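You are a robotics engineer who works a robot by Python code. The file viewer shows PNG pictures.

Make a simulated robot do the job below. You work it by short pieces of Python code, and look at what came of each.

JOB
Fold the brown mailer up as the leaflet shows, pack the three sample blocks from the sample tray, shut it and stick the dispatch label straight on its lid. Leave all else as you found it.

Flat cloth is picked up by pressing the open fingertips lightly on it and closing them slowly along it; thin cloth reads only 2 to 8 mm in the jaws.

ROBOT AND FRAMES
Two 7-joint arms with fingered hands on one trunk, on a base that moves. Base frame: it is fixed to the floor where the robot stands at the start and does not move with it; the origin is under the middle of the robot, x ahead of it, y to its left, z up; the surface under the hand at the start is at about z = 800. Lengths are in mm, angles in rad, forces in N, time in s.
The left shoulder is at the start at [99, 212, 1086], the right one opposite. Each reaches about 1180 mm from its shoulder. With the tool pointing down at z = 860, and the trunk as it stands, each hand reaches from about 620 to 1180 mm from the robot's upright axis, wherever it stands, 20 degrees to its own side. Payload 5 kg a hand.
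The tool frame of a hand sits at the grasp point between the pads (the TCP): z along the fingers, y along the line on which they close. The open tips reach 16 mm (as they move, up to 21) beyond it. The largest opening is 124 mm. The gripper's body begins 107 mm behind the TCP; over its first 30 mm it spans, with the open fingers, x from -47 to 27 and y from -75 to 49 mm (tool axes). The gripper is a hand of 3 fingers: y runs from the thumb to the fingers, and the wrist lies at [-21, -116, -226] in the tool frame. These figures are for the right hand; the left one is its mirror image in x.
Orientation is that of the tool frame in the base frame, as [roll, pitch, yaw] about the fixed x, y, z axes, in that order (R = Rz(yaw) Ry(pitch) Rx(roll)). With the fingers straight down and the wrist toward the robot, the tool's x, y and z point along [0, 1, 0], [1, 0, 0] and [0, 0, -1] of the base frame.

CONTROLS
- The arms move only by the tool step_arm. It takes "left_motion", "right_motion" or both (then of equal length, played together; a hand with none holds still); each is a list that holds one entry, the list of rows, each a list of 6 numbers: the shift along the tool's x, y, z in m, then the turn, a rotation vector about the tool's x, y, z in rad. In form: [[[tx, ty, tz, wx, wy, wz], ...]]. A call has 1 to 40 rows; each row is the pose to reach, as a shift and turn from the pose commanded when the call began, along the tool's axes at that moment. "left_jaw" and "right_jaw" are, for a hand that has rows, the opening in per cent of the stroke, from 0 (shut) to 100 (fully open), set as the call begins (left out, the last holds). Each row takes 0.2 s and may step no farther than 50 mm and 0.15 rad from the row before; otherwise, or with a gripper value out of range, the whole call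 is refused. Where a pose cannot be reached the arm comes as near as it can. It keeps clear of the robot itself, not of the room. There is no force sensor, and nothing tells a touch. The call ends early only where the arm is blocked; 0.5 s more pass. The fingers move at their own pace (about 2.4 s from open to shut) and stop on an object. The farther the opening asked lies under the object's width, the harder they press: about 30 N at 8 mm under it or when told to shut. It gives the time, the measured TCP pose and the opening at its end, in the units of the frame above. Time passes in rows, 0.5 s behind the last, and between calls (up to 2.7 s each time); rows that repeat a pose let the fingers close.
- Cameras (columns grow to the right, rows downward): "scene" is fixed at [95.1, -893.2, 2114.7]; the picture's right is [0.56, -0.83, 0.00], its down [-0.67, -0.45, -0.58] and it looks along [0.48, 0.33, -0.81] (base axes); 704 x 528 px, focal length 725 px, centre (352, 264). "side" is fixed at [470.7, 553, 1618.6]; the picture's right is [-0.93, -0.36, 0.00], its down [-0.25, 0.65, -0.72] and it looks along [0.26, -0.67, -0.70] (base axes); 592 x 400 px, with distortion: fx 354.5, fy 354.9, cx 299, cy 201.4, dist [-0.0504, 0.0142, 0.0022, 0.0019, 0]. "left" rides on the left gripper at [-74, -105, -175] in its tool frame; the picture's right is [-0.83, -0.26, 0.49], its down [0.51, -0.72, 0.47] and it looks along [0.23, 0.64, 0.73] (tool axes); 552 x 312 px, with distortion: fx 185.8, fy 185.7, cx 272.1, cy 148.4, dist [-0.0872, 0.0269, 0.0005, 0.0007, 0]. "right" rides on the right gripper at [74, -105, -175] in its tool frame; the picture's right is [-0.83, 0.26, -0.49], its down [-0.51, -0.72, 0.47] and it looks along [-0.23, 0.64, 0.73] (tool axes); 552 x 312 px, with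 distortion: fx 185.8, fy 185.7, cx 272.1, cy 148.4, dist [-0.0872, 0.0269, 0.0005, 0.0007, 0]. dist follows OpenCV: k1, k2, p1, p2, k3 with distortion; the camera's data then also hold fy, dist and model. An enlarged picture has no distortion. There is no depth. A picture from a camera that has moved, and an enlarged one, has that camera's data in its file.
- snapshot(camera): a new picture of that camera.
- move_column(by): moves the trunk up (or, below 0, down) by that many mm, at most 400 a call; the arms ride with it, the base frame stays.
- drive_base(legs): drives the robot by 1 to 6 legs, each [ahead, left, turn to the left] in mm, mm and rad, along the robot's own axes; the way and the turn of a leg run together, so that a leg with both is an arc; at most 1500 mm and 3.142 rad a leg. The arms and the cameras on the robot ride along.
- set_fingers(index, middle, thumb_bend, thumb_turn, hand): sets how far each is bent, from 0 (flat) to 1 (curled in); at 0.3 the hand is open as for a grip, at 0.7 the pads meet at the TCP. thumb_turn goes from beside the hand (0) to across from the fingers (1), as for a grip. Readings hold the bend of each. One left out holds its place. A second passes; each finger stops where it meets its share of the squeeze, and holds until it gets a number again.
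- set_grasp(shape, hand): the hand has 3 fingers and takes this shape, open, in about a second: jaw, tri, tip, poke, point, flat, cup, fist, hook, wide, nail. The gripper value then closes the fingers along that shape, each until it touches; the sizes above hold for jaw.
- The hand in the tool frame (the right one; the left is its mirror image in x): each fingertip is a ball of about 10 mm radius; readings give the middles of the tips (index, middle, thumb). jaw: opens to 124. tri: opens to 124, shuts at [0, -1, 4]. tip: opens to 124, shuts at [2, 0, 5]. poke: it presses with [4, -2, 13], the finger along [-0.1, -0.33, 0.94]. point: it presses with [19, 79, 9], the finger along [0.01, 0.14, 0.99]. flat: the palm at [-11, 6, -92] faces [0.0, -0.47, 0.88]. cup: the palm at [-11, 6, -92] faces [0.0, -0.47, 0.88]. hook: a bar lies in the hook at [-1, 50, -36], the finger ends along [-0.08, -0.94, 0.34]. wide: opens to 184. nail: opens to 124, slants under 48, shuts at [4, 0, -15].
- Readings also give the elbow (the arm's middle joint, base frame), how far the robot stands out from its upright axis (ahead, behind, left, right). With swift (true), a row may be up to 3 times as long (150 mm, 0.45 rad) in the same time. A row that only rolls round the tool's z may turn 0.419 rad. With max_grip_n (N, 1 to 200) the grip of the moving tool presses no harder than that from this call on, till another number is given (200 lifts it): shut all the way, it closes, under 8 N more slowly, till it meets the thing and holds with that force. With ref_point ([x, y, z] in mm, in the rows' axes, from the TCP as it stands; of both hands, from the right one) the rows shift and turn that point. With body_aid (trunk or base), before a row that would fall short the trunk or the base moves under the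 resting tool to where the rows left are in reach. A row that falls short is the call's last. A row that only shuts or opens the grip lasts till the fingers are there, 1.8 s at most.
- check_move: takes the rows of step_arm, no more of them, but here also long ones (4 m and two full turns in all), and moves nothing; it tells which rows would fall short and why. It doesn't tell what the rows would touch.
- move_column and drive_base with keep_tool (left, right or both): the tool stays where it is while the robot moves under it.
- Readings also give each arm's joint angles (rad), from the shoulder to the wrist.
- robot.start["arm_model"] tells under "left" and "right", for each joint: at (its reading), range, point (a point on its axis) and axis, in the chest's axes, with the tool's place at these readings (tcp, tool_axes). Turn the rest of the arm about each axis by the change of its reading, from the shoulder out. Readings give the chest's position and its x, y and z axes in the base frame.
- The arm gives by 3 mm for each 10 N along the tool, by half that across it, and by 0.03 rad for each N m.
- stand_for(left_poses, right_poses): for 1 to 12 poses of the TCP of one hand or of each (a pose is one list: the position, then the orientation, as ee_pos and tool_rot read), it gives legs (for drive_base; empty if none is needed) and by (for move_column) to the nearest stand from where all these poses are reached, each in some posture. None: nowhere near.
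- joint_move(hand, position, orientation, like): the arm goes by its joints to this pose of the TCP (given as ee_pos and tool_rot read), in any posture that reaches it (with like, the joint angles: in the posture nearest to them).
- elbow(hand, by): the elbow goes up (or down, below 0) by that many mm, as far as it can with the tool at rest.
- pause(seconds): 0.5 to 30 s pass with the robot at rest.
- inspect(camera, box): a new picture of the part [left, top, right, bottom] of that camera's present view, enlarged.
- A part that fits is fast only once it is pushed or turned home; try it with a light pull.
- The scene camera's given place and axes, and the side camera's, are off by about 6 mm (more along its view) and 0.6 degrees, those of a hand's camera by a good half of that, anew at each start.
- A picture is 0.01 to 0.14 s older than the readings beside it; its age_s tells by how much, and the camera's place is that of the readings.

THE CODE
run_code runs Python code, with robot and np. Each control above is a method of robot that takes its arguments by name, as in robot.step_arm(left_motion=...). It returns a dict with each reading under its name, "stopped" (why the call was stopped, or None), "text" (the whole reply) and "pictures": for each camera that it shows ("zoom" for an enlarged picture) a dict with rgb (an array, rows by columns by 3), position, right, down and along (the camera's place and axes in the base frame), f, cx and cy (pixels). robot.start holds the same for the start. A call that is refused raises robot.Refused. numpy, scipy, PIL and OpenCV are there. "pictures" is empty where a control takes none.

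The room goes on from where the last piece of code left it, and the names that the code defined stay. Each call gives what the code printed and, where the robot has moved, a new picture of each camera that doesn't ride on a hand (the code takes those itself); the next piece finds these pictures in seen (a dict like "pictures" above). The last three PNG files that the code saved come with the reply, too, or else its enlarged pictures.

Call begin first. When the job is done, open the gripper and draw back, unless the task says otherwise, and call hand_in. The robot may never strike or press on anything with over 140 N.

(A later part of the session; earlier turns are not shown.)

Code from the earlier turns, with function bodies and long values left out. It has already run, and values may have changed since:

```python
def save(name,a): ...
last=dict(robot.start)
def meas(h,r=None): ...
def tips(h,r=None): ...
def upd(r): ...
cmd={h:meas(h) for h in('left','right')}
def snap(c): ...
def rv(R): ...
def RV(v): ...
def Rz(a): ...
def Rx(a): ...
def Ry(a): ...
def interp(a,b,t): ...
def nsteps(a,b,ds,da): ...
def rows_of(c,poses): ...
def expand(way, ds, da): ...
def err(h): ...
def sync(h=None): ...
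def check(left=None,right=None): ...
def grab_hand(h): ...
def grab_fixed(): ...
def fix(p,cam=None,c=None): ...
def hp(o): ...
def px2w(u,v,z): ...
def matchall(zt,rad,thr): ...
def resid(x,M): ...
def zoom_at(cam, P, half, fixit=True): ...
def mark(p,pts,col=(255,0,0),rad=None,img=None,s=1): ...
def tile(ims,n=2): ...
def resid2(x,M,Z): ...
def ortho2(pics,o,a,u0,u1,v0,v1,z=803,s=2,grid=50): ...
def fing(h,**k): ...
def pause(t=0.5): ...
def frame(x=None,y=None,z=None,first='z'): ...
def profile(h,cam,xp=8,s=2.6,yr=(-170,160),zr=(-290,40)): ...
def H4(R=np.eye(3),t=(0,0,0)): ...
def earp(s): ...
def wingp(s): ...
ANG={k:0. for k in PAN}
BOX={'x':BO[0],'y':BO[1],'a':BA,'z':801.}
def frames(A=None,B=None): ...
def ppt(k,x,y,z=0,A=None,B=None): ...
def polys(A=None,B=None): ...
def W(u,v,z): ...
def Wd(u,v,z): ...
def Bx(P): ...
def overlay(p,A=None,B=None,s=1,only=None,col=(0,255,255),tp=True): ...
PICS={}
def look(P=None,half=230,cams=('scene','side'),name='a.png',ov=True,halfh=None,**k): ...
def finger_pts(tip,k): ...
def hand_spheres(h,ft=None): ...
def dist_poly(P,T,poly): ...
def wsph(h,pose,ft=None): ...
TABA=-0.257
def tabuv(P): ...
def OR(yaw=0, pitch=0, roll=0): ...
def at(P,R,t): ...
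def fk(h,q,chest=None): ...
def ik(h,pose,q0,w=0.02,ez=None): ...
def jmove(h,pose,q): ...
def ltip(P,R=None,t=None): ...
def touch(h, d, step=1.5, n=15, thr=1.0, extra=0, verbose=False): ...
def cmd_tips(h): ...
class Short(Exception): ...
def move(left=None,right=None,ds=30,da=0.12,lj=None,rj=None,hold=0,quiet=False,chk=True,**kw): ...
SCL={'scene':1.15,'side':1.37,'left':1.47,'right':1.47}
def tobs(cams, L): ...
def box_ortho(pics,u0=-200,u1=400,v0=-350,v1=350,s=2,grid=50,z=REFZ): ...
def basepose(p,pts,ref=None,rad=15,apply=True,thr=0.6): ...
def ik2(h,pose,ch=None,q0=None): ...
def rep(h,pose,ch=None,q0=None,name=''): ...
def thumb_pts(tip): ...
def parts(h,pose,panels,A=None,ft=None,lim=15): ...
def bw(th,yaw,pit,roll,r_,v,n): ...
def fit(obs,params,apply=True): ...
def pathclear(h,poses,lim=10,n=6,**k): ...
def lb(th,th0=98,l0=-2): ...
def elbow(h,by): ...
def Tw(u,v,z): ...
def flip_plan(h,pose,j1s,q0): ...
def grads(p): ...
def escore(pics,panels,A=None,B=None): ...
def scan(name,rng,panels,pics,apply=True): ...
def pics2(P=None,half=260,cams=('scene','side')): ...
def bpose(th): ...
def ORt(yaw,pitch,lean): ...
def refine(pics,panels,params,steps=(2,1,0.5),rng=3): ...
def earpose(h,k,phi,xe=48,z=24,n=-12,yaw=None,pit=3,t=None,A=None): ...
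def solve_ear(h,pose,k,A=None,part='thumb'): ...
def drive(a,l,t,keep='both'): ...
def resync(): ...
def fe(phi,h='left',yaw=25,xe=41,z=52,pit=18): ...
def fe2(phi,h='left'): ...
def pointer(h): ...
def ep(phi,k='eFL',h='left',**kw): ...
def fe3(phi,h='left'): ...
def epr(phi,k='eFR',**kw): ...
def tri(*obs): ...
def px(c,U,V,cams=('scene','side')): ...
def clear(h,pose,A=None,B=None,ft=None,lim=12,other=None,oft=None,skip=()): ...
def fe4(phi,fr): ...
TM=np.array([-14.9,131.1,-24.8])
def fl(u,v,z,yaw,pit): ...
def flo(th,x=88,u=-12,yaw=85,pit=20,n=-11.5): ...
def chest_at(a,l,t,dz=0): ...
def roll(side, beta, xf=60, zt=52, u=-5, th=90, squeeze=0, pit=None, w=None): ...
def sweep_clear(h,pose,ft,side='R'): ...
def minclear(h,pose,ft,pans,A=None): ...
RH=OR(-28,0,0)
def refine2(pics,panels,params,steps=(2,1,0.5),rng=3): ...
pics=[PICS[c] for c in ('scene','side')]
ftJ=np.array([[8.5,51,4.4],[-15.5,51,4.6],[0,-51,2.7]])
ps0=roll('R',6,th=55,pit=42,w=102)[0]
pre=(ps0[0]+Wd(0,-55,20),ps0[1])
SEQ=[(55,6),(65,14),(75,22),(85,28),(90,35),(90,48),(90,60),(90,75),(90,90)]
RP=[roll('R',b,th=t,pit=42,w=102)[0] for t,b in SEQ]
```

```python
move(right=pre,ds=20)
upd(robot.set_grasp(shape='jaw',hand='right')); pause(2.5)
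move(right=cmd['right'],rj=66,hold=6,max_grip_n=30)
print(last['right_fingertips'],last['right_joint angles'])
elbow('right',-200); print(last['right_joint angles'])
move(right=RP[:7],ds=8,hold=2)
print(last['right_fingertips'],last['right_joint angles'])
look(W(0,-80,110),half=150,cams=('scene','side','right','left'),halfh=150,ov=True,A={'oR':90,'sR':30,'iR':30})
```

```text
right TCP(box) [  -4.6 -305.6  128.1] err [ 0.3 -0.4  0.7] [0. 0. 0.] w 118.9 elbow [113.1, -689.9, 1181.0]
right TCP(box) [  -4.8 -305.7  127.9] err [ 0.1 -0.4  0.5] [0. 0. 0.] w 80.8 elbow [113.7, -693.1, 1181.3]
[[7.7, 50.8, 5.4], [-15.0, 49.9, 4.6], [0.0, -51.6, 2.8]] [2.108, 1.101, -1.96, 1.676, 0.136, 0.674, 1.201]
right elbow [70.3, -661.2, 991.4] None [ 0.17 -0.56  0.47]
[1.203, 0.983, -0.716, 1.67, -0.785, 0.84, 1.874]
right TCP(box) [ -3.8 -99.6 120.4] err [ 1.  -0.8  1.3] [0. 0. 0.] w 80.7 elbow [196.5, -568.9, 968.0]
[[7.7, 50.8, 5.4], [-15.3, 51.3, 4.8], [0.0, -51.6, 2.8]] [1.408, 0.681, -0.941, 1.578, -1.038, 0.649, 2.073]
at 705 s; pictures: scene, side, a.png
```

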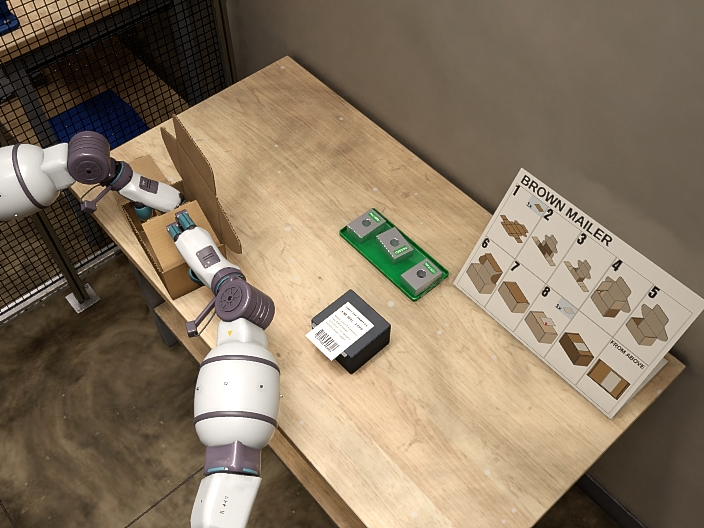

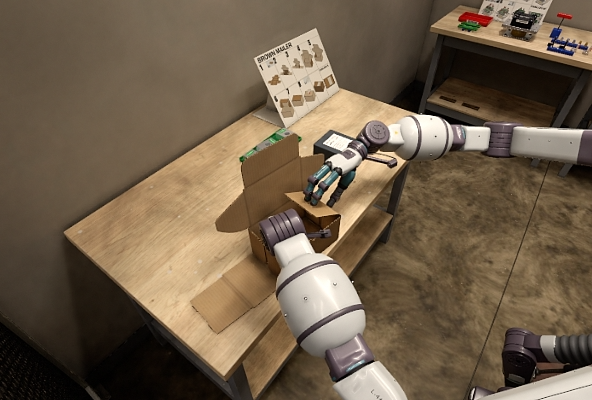

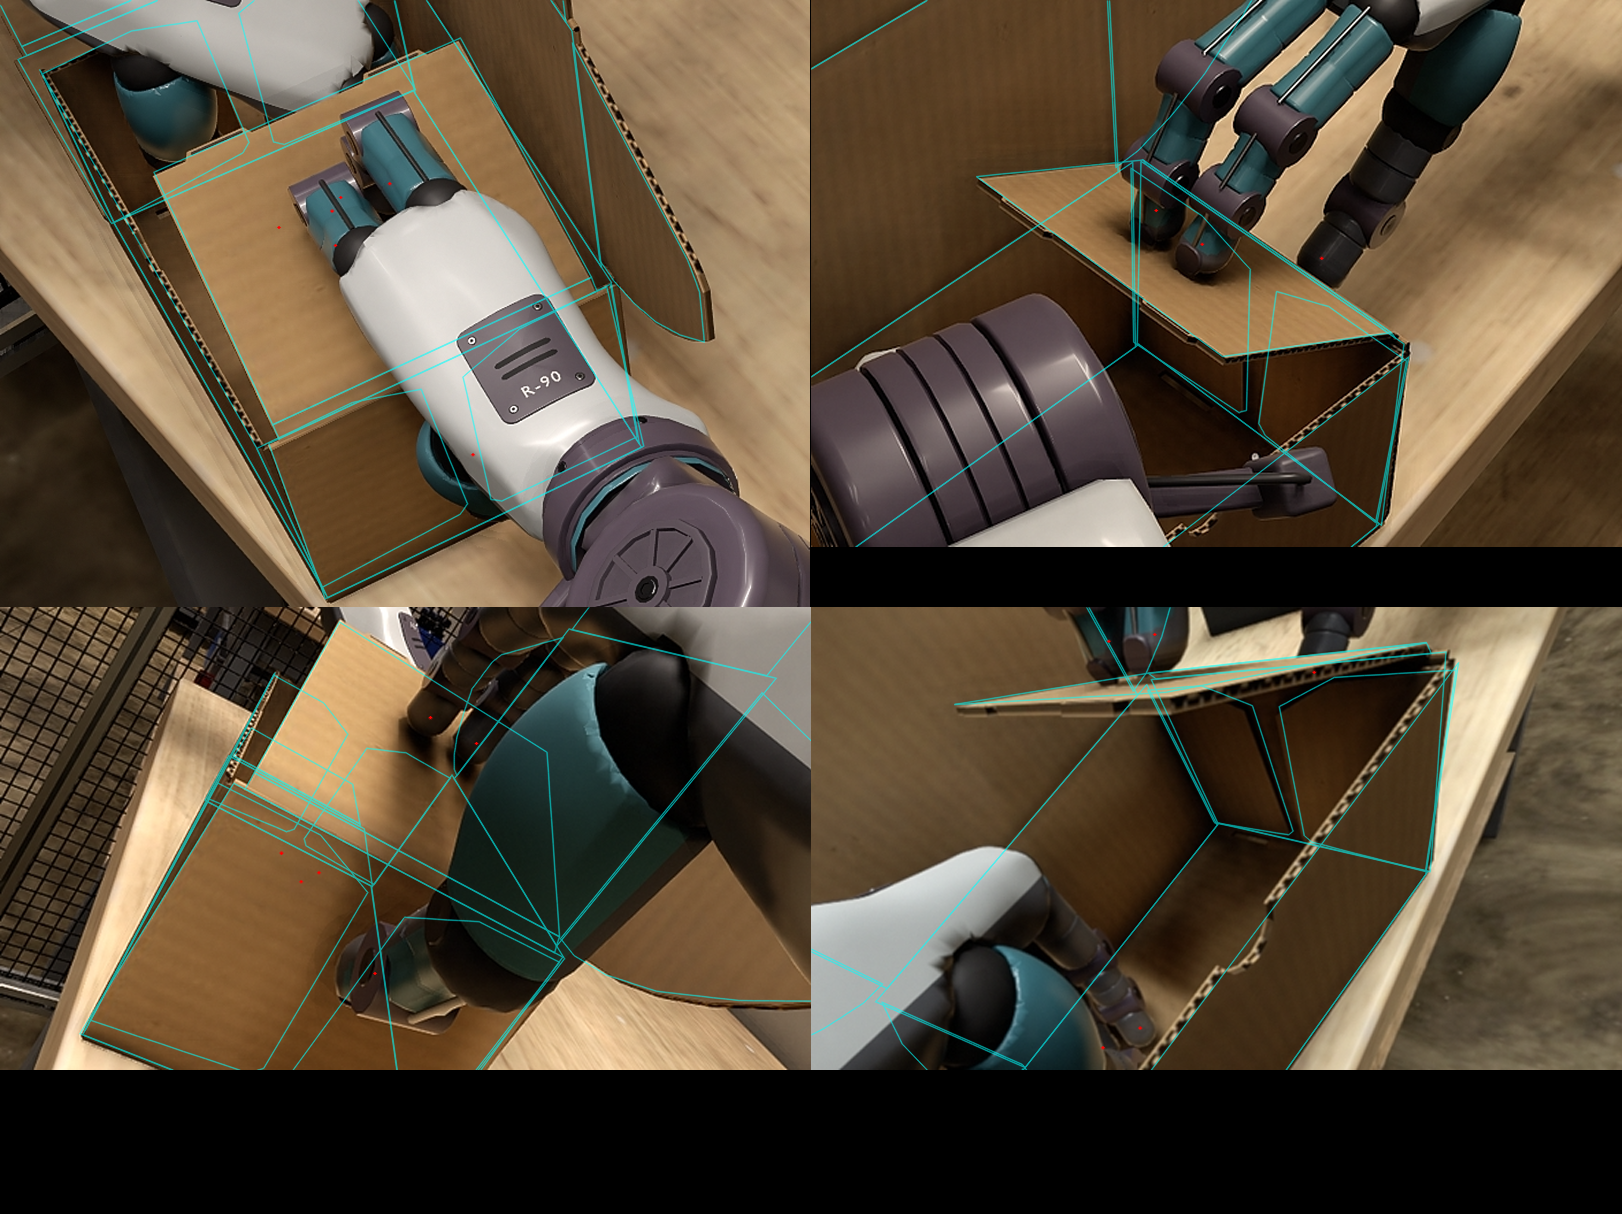

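```python
def pct(w): return float(np.clip(66+(w-102.4)/1.235,0,100))
move(right=RP[7:],ds=5,hold=1)
for b in (98,106,114,122,130,137):
    ps,w,pit=roll('R',b); move(right=ps,ds=4,da=0.04,rj=pct(w),quiet=True)
    print(b,round(w),round(pit),Bx(tips('right')).round(0).tolist(),err('right')[0],last['right_grip_width'])
look(W(0,-80,70),half=130,cams=('scene','side','right','left'),halfh=130,ov=True,A={'oR':90,'sR':68,'iR':69})
```

```text
right TCP(box) [ -4.4 -85.8  88.6] err [-0.1 -1.6 -1.1] [ 0. -0. -0.] w 80.7 elbow [200.3, -556.4, 951.7]
98 98 38 [[-13.0, -44.0, 109.0], [9.0, -45.0, 109.0], [-6.0, -120.0, 53.0]] [-0.93 -0.48 -0.79] 73.1
106 92 34 [[-14.0, -42.0, 102.0], [9.0, -44.0, 103.0], [-5.0, -121.0, 53.0]] [-0.35 -1.14 -0.25] 71.1
114 87 29 [[-12.0, -45.0, 92.0], [12.0, -45.0, 92.0], [-4.0, -119.0, 52.0]] [ 0.98 -1.26 -0.73] 64.6
122 81 25 [[-12.0, -49.0, 84.0], [11.0, -47.0, 84.0], [-3.0, -119.0, 54.0]] [ 0.96 -1.25  0.17] 56.4
130 75 20 [[-11.0, -53.0, 78.0], [12.0, -52.0, 78.0], [-3.0, -120.0, 53.0]] [ 0.76 -2.75  1.19] 50.4
137 69 16 [[-13.0, -54.0, 70.0], [12.0, -54.0, 72.0], [-5.0, -120.0, 53.0]] [ 0.77 -0.32 -0.2 ] 50.0
at 712 s; pictures: scene, side, a.png
```

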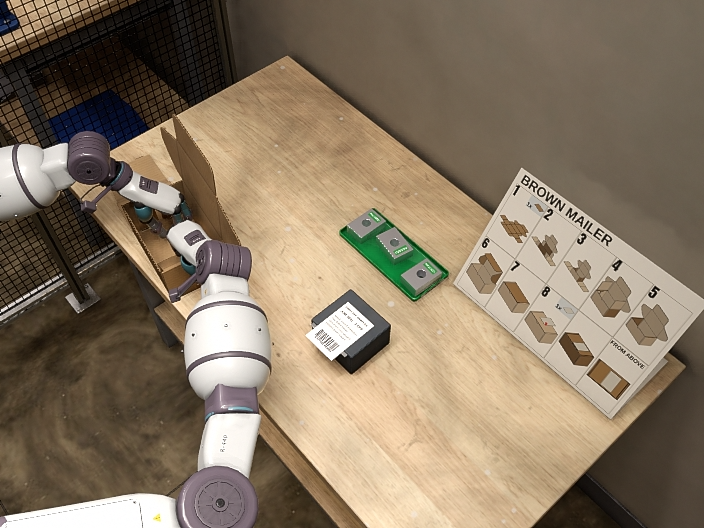

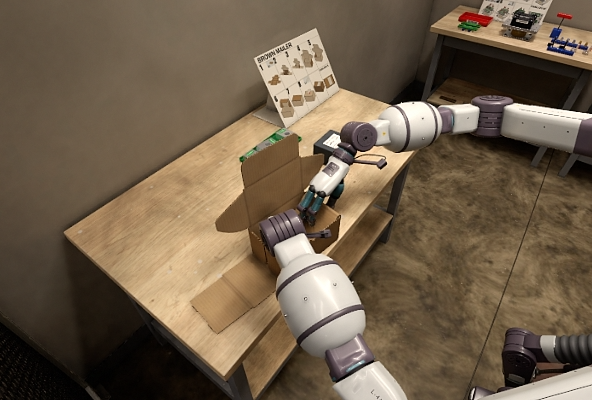

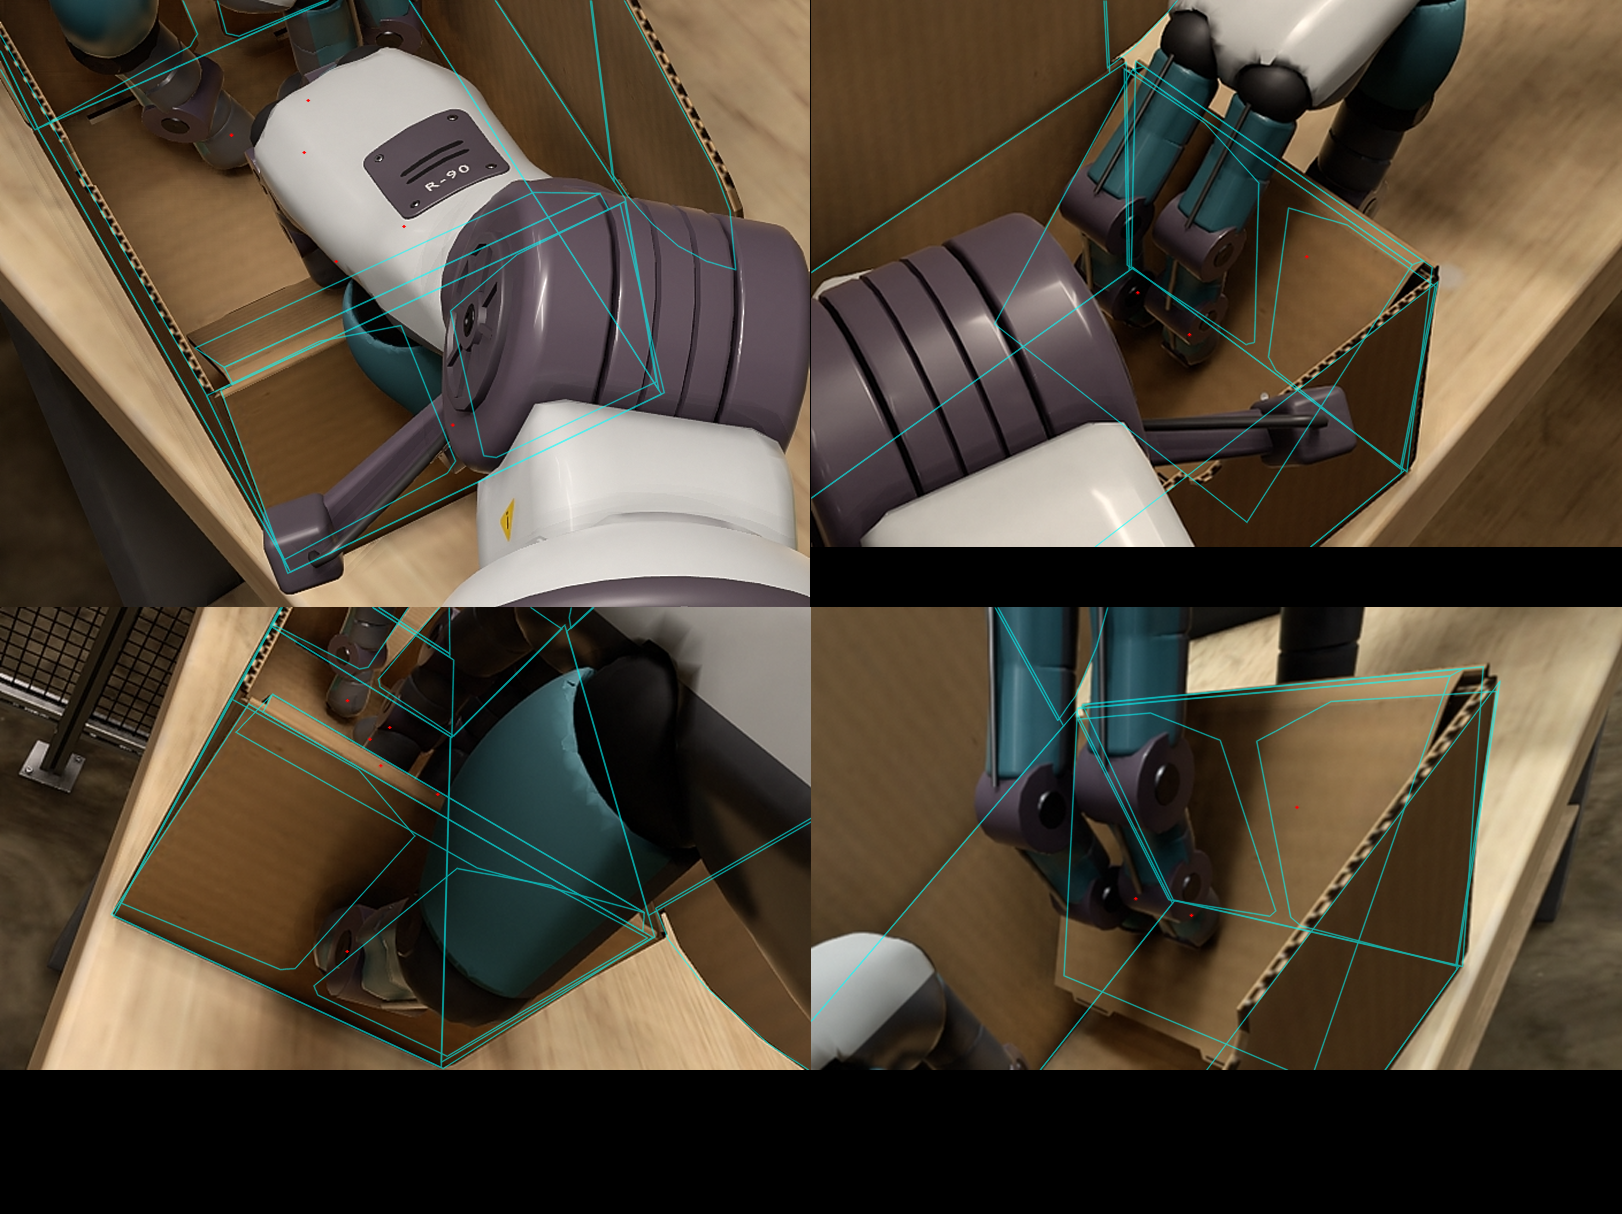

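```python
for b,zt in ((145,51),(152,50),(159,49),(166,48)):
    ps,w,pit=roll('R',b,zt=zt); move(right=ps,ds=4,da=0.04,rj=pct(w),quiet=True)
    print(b,round(w),round(pit),Bx(tips('right')).round(0).tolist(),err('right')[0],last['right_grip_width'])
look(W(0,-85,20),half=110,cams=('side','left'),halfh=70,ov=False)
```

```text
145 62 12 [[-12.0, -66.0, 65.0], [11.0, -64.0, 66.0], [-4.0, -118.0, 55.0]] [-0.31 -2.22  1.28] 41.6
152 56 9 [[-12.0, -71.0, 58.0], [11.0, -69.0, 59.0], [-5.0, -119.0, 52.0]] [ 0.04 -1.96  0.31] 33.5
159 50 6 [[-11.0, -77.0, 57.0], [12.0, -77.0, 57.0], [-4.0, -117.0, 53.0]] [ 0.82 -1.72  1.81] 28.7
166 43 3 [[-12.0, -77.0, 55.0], [12.0, -77.0, 56.0], [-4.0, -116.0, 53.0]] [1.7  0.56 4.33] 24.9
at 716 s; pictures: scene, side, a.png
```

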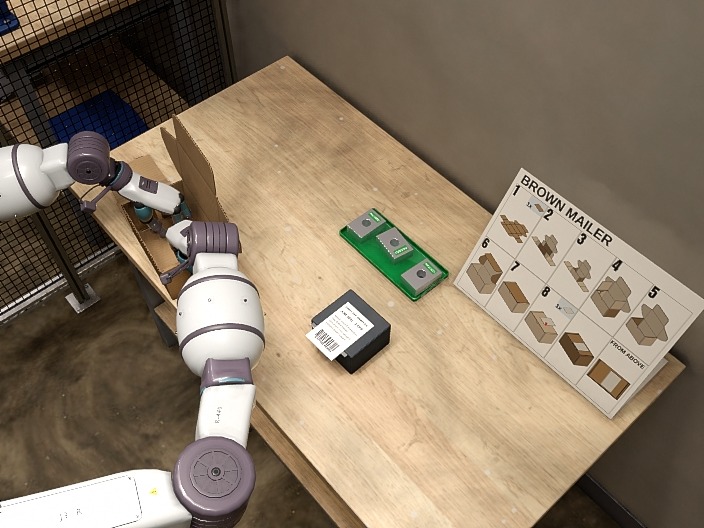

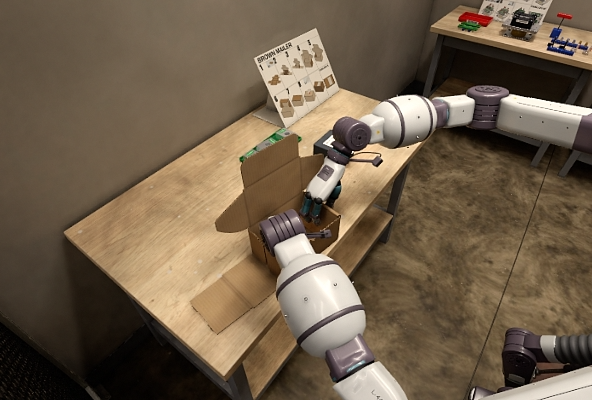

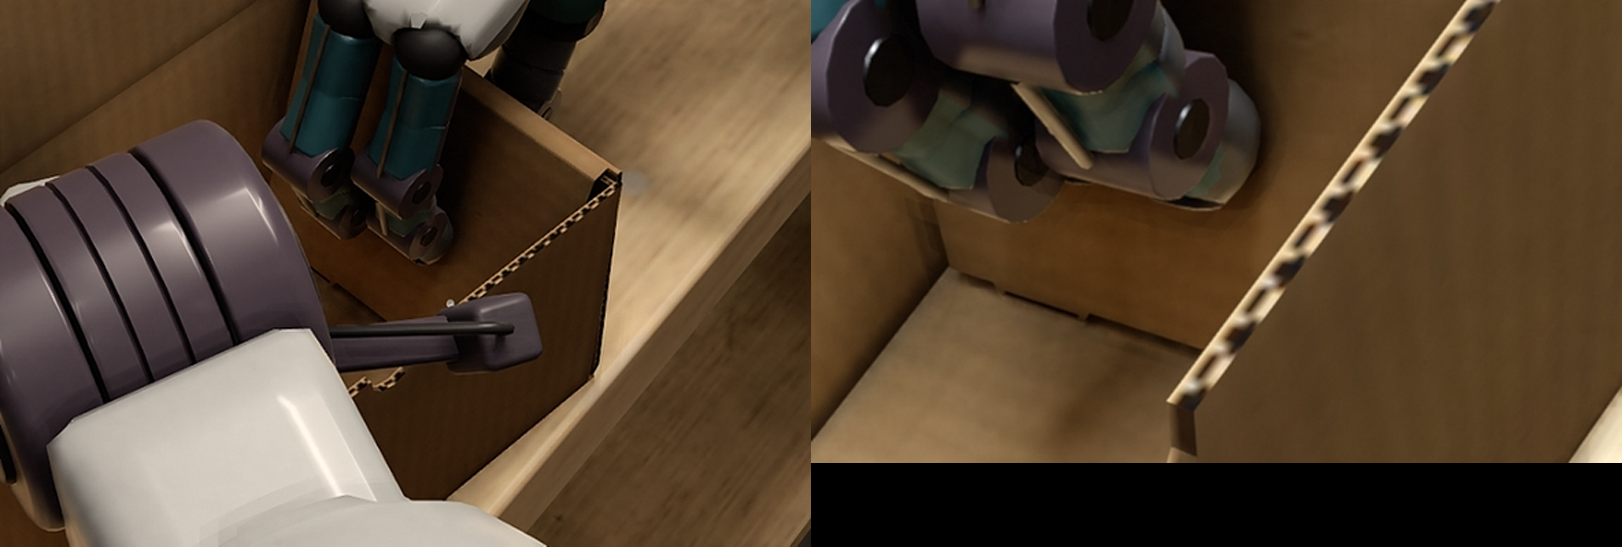

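```python
def pin(v,z,pit=0,u=-5): return (W(u,v,z),OR(90,pit,0))
print(Bx(cmd['right'][0]),Bx(meas('right')[0]))
move(right=pin(-98,59.5,2),ds=3); print(Bx(tips('right')).round(0).tolist())
move(right=pin(-101,59.5,1),ds=2,rj=pct(34),hold=1); print(Bx(tips('right')).round(0).tolist())
move(right=pin(-103,59,0),ds=2,rj=0,hold=5); print(Bx(tips('right')).round(0).tolist())
look(W(0,-95,20),half=110,cams=('side','left'),halfh=70,ov=False)
```

```text
[ -5.   -98.17  53.27] [ -3.69 -96.95  57.6 ]
right TCP(box) [ -3.7 -99.3  58.5] err [ 0.6 -1.7 -1. ] [-0. -0. -0.] w 23.4 elbow [292.6, -535.5, 1085.6]
[[-11.0, -79.0, 55.0], [11.0, -79.0, 55.0], [-4.0, -121.0, 55.0]]
right TCP(box) [ -3.4 -99.6  58.9] err [ 2.1  0.6 -0.6] [ 0. -0. -0.] w 18.8 elbow [292.5, -538.0, 1087.0]
[[-12.0, -81.0, 55.0], [12.0, -81.0, 56.0], [-4.0, -117.0, 55.0]]
right TCP(box) [  -4.4 -100.9   60. ] err [1.4 1.6 1. ] [ 0.01 -0.   -0.  ] w 18.3 elbow [292.0, -534.9, 1086.5]
[[-13.0, -83.0, 56.0], [10.0, -83.0, 57.0], [-5.0, -118.0, 58.0]]
at 720 s; pictures: scene, side, a.png
```

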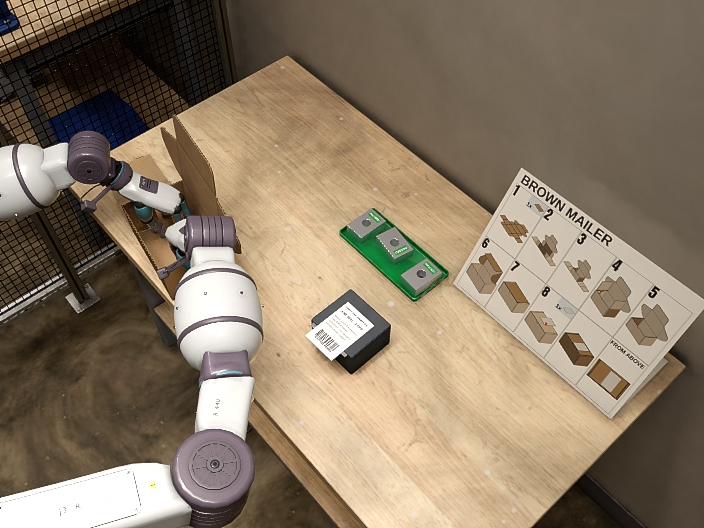

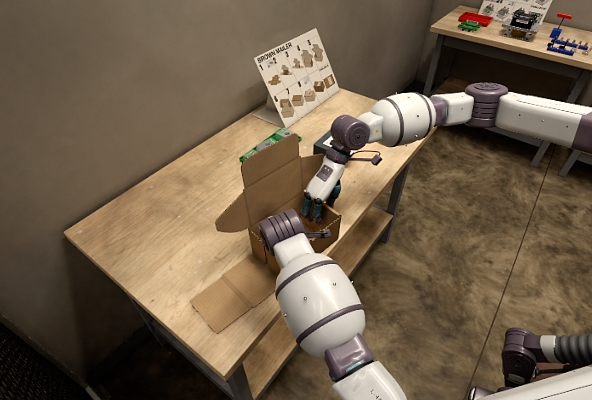

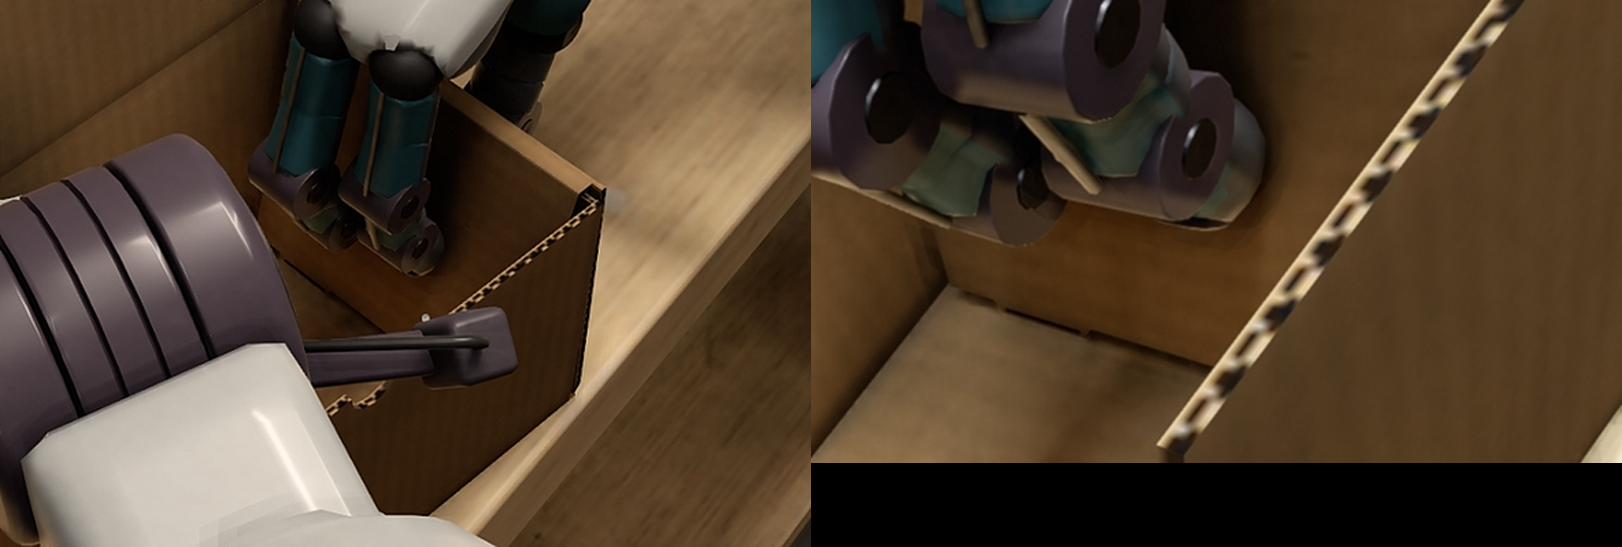

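```python
ANG.update(oR=90,sR=85,iR=85)
look(W(0,-95,40),half=130,cams=('scene','side','right','left'),halfh=110,ov=True)
for z in (40,34,28,22):
    for pit in (0,8,16):
        print(z,pit,parts('right',pin(-98,z,pit),['oR','sR','iR','base'],lim=12))
```

```text
40 0 {'oR:thumb3': -4, 'iR:index2': 4, 'iR:index3': -2, 'iR:middle2': 11, 'iR:middle3': -2}
40 8 {'oR:thumb3': -4, 'iR:index1': 9, 'iR:index2': 3, 'iR:index3': -1, 'iR:middle2': 10, 'iR:middle3': -1}
40 16 {'oR:index1': 11, 'oR:index2': 11, 'oR:thumb3': -5, 'sR:index1': 5, 'sR:index2': 10, 'iR:index1': 3, 'iR:index2': 1, 'iR:index3': 0, 'iR:middle2': 8, 'iR:middle3': 0}
34 0 {'oR:thumb3': -4, 'iR:index2': 3, 'iR:index3': -3, 'iR:middle2': 10, 'iR:middle3': -3}
34 8 {'oR:thumb3': -4, 'iR:index1': 8, 'iR:index2': 2, 'iR:index3': -2, 'iR:middle2': 9, 'iR:middle3': -2}
34 16 {'oR:index1': 10, 'oR:index2': 11, 'oR:thumb3': -5, 'sR:index1': 4, 'iR:index1': 2, 'iR:index2': 0, 'iR:index3': -1, 'iR:middle2': 7, 'iR:middle3': -1}
28 0 {'oR:thumb3': -4, 'iR:index2': 2, 'iR:index3': -4, 'iR:middle2': 9, 'iR:middle3': -4, 'base:index3': 11, 'base:middle3': 12}
28 8 {'oR:thumb3': -4, 'iR:index1': 7, 'iR:index2': 1, 'iR:index3': -3, 'iR:middle2': 8, 'iR:middle3': -3}
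28 16 {'oR:index1': 10, 'oR:index2': 11, 'oR:palm': 12, 'oR:thumb3': -5, 'sR:index1': 4, 'sR:middle1': 11, 'sR:palm': 11, 'iR:index1': 1, 'iR:index2': -2, 'iR:index3': -2, 'iR:middle1': 11, 'iR:middle2': 6, 'iR:middle3': -2, 'iR:palm': 11, 'base:thumb3': 10}
22 0 {'oR:thumb3': -4, 'sR:palm': 10, 'iR:index1': 12, 'iR:index2': 1, 'iR:index3': -5, 'iR:middle2': 8, 'iR:middle3': -5, 'iR:palm': 10, 'base:index3': 5, 'base:middle3': 6, 'base:thumb3': 9}
22 8 {'oR:palm': 8, 'oR:thumb3': -4, 'sR:palm': 7, 'iR:index1': 6, 'iR:index2': -1, 'iR:index3': -4, 'iR:middle2': 7, 'iR:middle3': -4, 'iR:palm': 7, 'base:index3': 8, 'base:middle3': 8, 'base:thumb3': 7}
22 16 {'oR:index1': 9, 'oR:index2': 11, 'oR:palm': 6, 'oR:thumb3': -5, 'sR:index1': 4, 'sR:middle1': 9, 'sR:palm': 5, 'iR:index1': 0, 'iR:index2': -3, 'iR:index3': -3, 'iR:middle1': 9, 'iR:middle2': 5, 'iR:middle3': -4, 'iR:palm': 5, 'base:index3': 10, 'base:middle3': 11, 'base:thumb3': 4}
at 720 s; pictures: a.png
```

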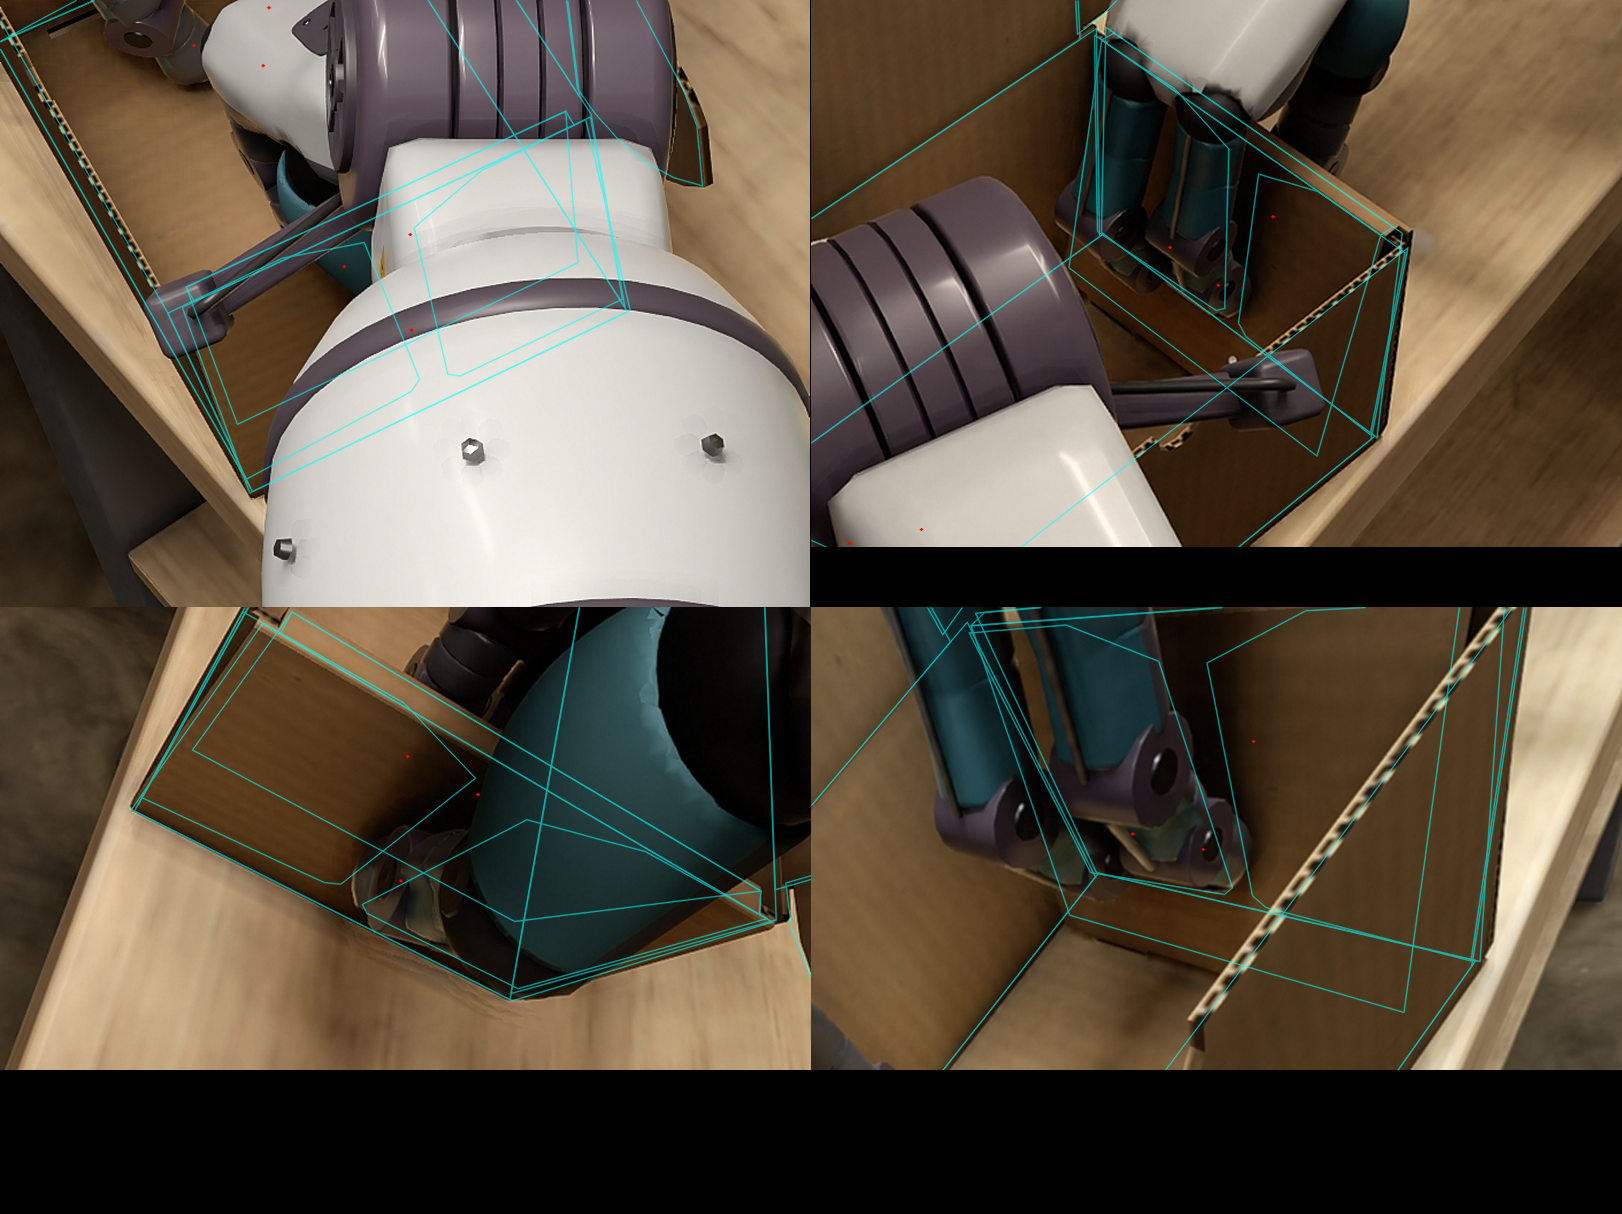

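```python
def rep_r(): print('tips',Bx(tips('right')).round(0).tolist(),'w',last['right_grip_width'],'err',err('right')[0].round(1),last['right_bend'])
move(right=pin(-93,59,0),ds=3,rj=29,hold=2,quiet=True); rep_r()
move(right=pin(-92,27,0),ds=5,hold=1,quiet=True); rep_r()
for v,j in((-96,21),(-100,13),(-103,0)):
    move(right=pin(v,27,0),ds=2,rj=j,hold=3,quiet=True,max_grip_n=70); rep_r()
look(W(0,-95,20),half=110,cams=('side','left'),halfh=70,ov=True,A={'sR':90,'iR':90})
```

```text
tips [[-13.0, -66.0, 55.0], [10.0, -66.0, 55.0], [-5.0, -122.0, 55.0]] w 34.5 err [0.5 0.4 0.4] [0.59, 0.59, 0.59, 1.0]
tips [[-13.0, -66.0, 23.0], [10.0, -66.0, 23.0], [-4.0, -121.0, 25.0]] w 35.9 err [ 0.2 -0.6  0.8] [0.58, 0.59, 0.57, 1.0]
tips [[-12.0, -79.0, 24.0], [11.0, -75.0, 24.0], [-5.0, -120.0, 26.0]] w 25.2 err [ 0.7 -1.1  1.2] [0.65, 0.63, 0.61, 1.0]
tips [[-13.0, -82.0, 22.0], [11.0, -80.0, 23.0], [-4.0, -118.0, 23.0]] w 16.2 err [ 1.2  0.9 -0.5] [0.65, 0.65, 0.65, 1.0]
tips [[-13.0, -93.0, 23.0], [12.0, -92.0, 24.0], [-5.0, -116.0, 25.0]] w 10.0 err [ 0.5 -0.8 -0.4] [0.7, 0.7, 0.66, 1.0]
at 728 s; pictures: scene, side, a.png
```

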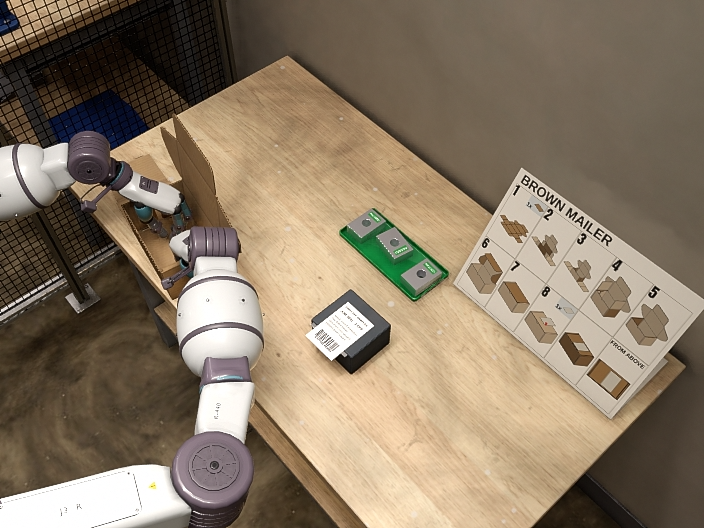

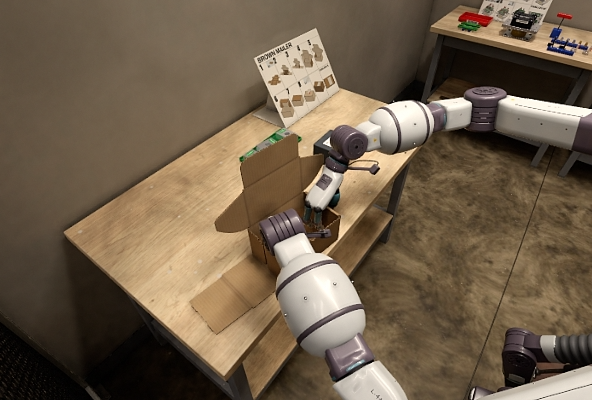

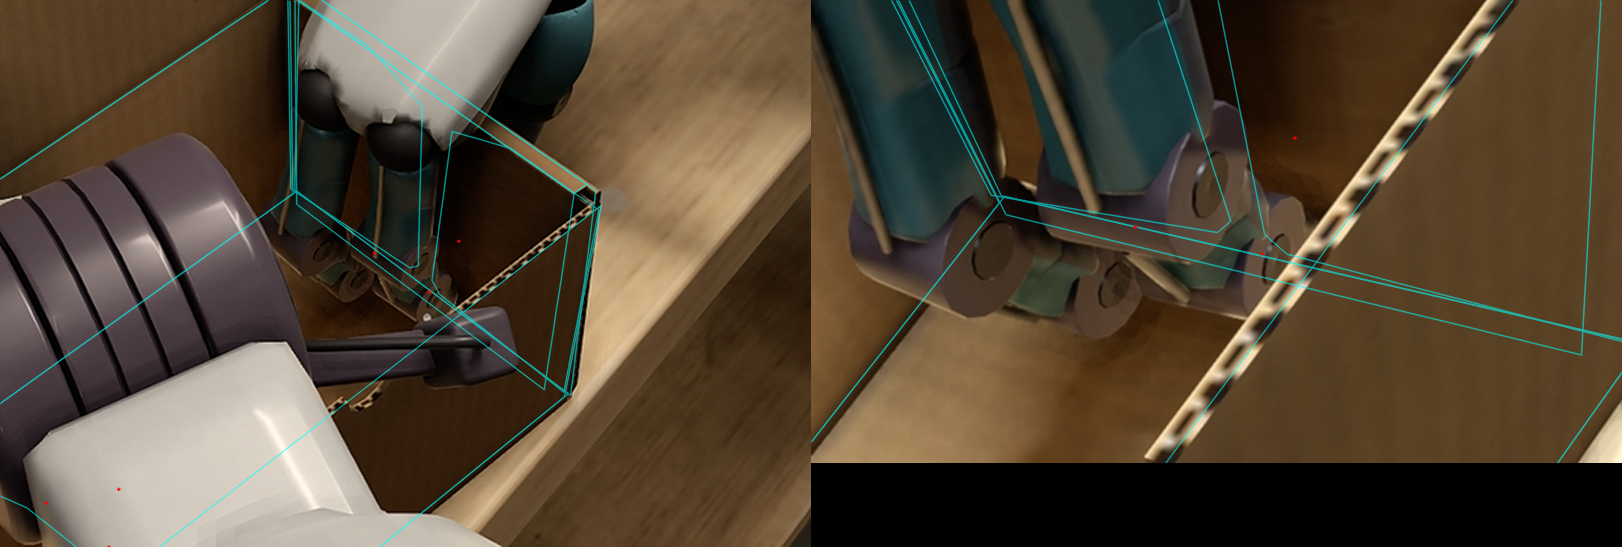

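```python
move(right=pin(-104,27,0),ds=2,hold=5,quiet=True); rep_r()
move(right=pin(-104,27,0),rj=35,hold=6,quiet=True); rep_r()
move(right=pin(-104,70,0),ds=10,quiet=True); rep_r()
look(W(0,-95,20),half=110,cams=('side','left'),halfh=70,ov=False)
```

```text
tips [[-13.0, -92.0, 21.0], [10.0, -91.0, 23.0], [-6.0, -116.0, 23.0]] w 10.1 err [ 1.   0.7 -1.8] [0.7, 0.7, 0.67, 1.0]
tips [[-14.0, -74.0, 23.0], [9.0, -74.0, 23.0], [-7.0, -138.0, 24.0]] w 43.0 err [-1.7  0.3  1.3] [0.56, 0.56, 0.56, 1.0]
tips [[-12.0, -75.0, 66.0], [11.0, -75.0, 66.0], [-5.0, -139.0, 67.0]] w 43.0 err [-0.4 -1.4  1.2] [0.56, 0.56, 0.56, 1.0]
at 735 s; pictures: scene, side, a.png
```

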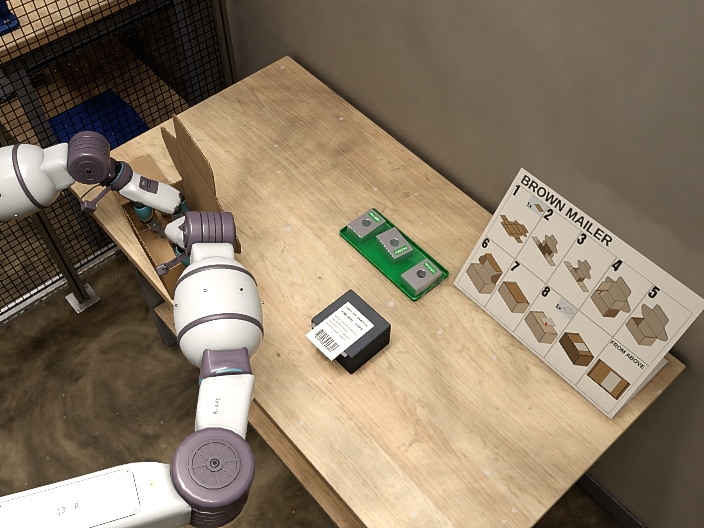

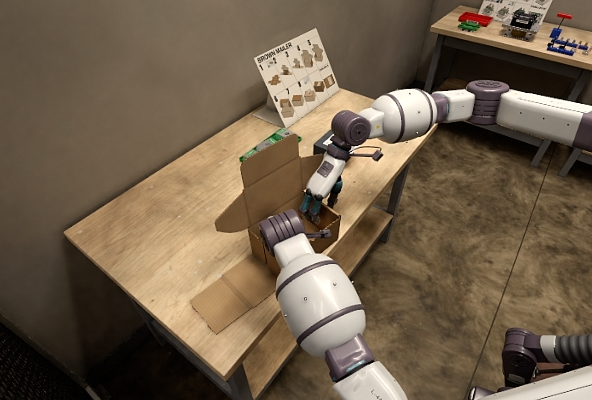

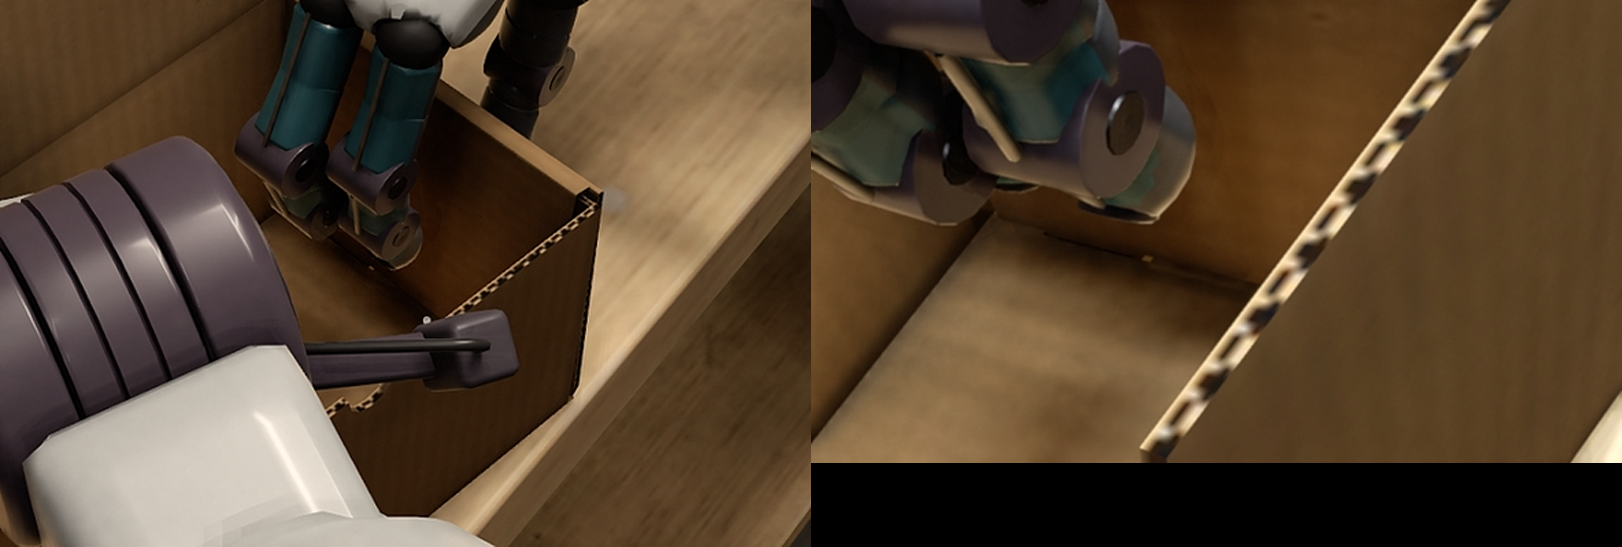

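```python
ANG.update(oR=90,sR=90,iR=90,eFR=90,eBR=90)
move(left=[(W(0,55,40),RH),(W(-5,55,130),RH),(W(-90,110,200),RH)],ds=20)
print(tabuv(np.array([[BOX['x'],BOX['y'],800],[*last['robot x, y, heading'][:2],800]])))
Bn=dict(x=Tw(-40,-90,0)[0],y=Tw(-40,-90,0)[1],a=TABA+0.35); print(Bn)
def withB(B,f):
    o=dict(BOX); BOX.update(B)
    try: return f()
    finally: BOX.update(o)
TML=TM*[-1,1,1]
def flL(u,v,z,yaw,pit): return at(W(u,v,z),OR(-yaw,pit,0),TML)
def tst():
    for v in (108,200,260,300,320):
        us=np.linspace(-120,80,201); t=tabuv(np.array([W(u,v,0) for u in us]))[:,0]; print(v,'edge at u',us[np.abs(t+150).argmin()])
    T={'under':flL(-30,290,-19,70,20),'up':flL(-12,119,112,85,20),'r55':roll('L',6,th=55,pit=42,w=102)[0],'r30':roll('L',30,pit=42,w=102)[0],'r90':roll('L',90)[0],'r180':(W(-5,103,27),OR(-90,0,0))}
    for st in [(0,0,0),(0,0,-0.15),(-30,60,-0.15)]:
        ch=chest_at(*st); print(st); q=np.array([1.4,0.9,-1.2,1.8,1,-0.6,-0.3])
        rep('right',(W(0,-55,15),OR(28,0,0)),ch,name='hold'); rep('right',pin(-104,55),ch,name='pin')
        for k,ps in T.items():
            q,e,pts=ik2('left',ps,ch,q); print(k,round(e),q,'elbow table',tabuv(pts[3]).round(),pts[3][2].round(),'wrist',tabuv(pts[5]).round())
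withB(Bn,tst)
```

```text
left TCP(box) [-91.2 108.3 200.2] err [-1.8 -1.1  0.2] [-0. -0.  0.] w 4.8 elbow [308.9, 463.5, 1048.0]
[[ -56.48  -52.89]
 [-875.31 -259.82]]
{'x': np.float64(714.4375045546925), 'y': np.float64(-84.87690911155636), 'a': 0.09299999999999997}
108 edge at u -78.0
200 edge at u -44.0
260 edge at u -22.0
300 edge at u -8.0
320 edge at u 0.0
(0, 0, 0)
hold     r e0 [ 1.27  0.18 -0.5   1.46 -2.52  1.4   2.98] elb [-487. -238.   72.] wr [ -92. -128.  241.]
pin      r e0 [ 1.91  0.41 -1.48  1.   -1.1   1.29  1.83] elb [-406. -346.  319.] wr [  16. -220.  280.]
under 0 [ 0.89  1.15 -0.64  1.52  2.19 -0.8  -1.35] elbow table [[-782.  400.]] 1008.0 wrist [[-356.  406.]]
up 0 [ 1.19  0.86 -0.56  1.51  1.84 -1.18 -1.06] elbow table [[-650.  339.]] 960.0 wrist [[-214.  293.]]
r55 0 [ 1.19  0.76 -0.39  1.28  2.17 -1.34 -1.33] elbow table [[-627.  313.]] 939.0 wrist [[-192.  373.]]
r30 0 [ 1.28  0.68 -0.51  1.38  2.1  -1.17 -1.2 ] elbow table [[-583.  285.]] 939.0 wrist [[-149.  257.]]
r90 0 [ 1.3   0.66 -0.66  1.33  2.18 -1.07 -1.3 ] elbow table [[-572.  276.]] 939.0 wrist [[-135.  218.]]
r180 0 [ 1.6   0.68 -1.07  1.38  1.63 -1.2  -0.84] elbow table [[-512.  283.]] 1028.0 wrist [[-100.  121.]]
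(0, 0, -0.15)
hold     r e3 [ 2.42  0.03 -2.55  1.33 -0.69  0.18  2.98] elb [-407. -258.  523.] wr [ -90. -130.  241.]
pin      r e0 [ 1.93  0.17 -1.5   0.8  -1.08  1.34  1.74] elb [-416. -306.  322.] wr [  16. -220.  280.]
under 0 [ 0.58  1.37 -0.53  1.56  2.57 -0.66 -1.6 ] elbow table [[-749.  417.]] 1089.0 wrist [[-356.  406.]]
up 0 [ 0.95  1.03 -0.35  1.59  1.92 -1.12 -1.07] elbow table [[-651.  353.]] 978.0 wrist [[-214.  293.]]
r55 0 [ 0.96  0.9  -0.16  1.36  2.21 -1.33 -1.33] elbow table [[-628.  320.]] 939.0 wrist [[-192.  373.]]
r30 0 [ 1.09  0.83 -0.33  1.47  2.14 -1.15 -1.2 ] elbow table [[-582.  296.]] 939.0 wrist [[-149.  257.]]
r90 0 [ 1.13  0.82 -0.49  1.43  2.21 -1.04 -1.3 ] elbow table [[-571.  289.]] 939.0 wrist [[-135.  218.]]
r180 0 [ 1.48  0.87 -0.94  1.48  1.63 -1.19 -0.81] elbow table [[-506.  296.]] 1025.0 wrist [[-100.  121.]]
(-30, 60, -0.15)
hold     r e0 [ 1.47  0.19 -0.78  1.25 -2.28  1.22  2.96] elb [-510. -237.  140.] wr [ -92. -128.  241.]
pin      r e0 [ 1.94  0.13 -1.49  0.58 -1.05  1.44  1.59] elb [-424. -224.  328.] wr [  16. -220.  280.]
under 0 [ 0.75  1.29 -0.62  1.59  2.35 -0.62 -1.4 ] elbow table [[-762.  459.]] 1055.0 wrist [[-356.  406.]]
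up 0 [ 1.08  0.94 -0.46  1.56  1.83 -1.1  -1.  ] elbow table [[-644.  383.]] 965.0 wrist [[-214.  293.]]
r55 0 [ 1.06  0.85 -0.28  1.35  2.19 -1.24 -1.31] elbow table [[-631.  357.]] 939.0 wrist [[-192.  373.]]
r30 0 [ 1.2   0.76 -0.43  1.42  2.09 -1.09 -1.17] elbow table [[-579.  322.]] 939.0 wrist [[-149.  257.]]
r90 0 [ 1.23  0.74 -0.58  1.37  2.17 -0.99 -1.28] elbow table [[-566.  312.]] 939.0 wrist [[-135.  218.]]
r180 0 [ 1.57  0.76 -1.02  1.39  1.61 -1.17 -0.78] elbow table [[-500.  310.]] 1029.0 wrist [[-100.  121.]]
at 738 s; pictures: scene, side
```

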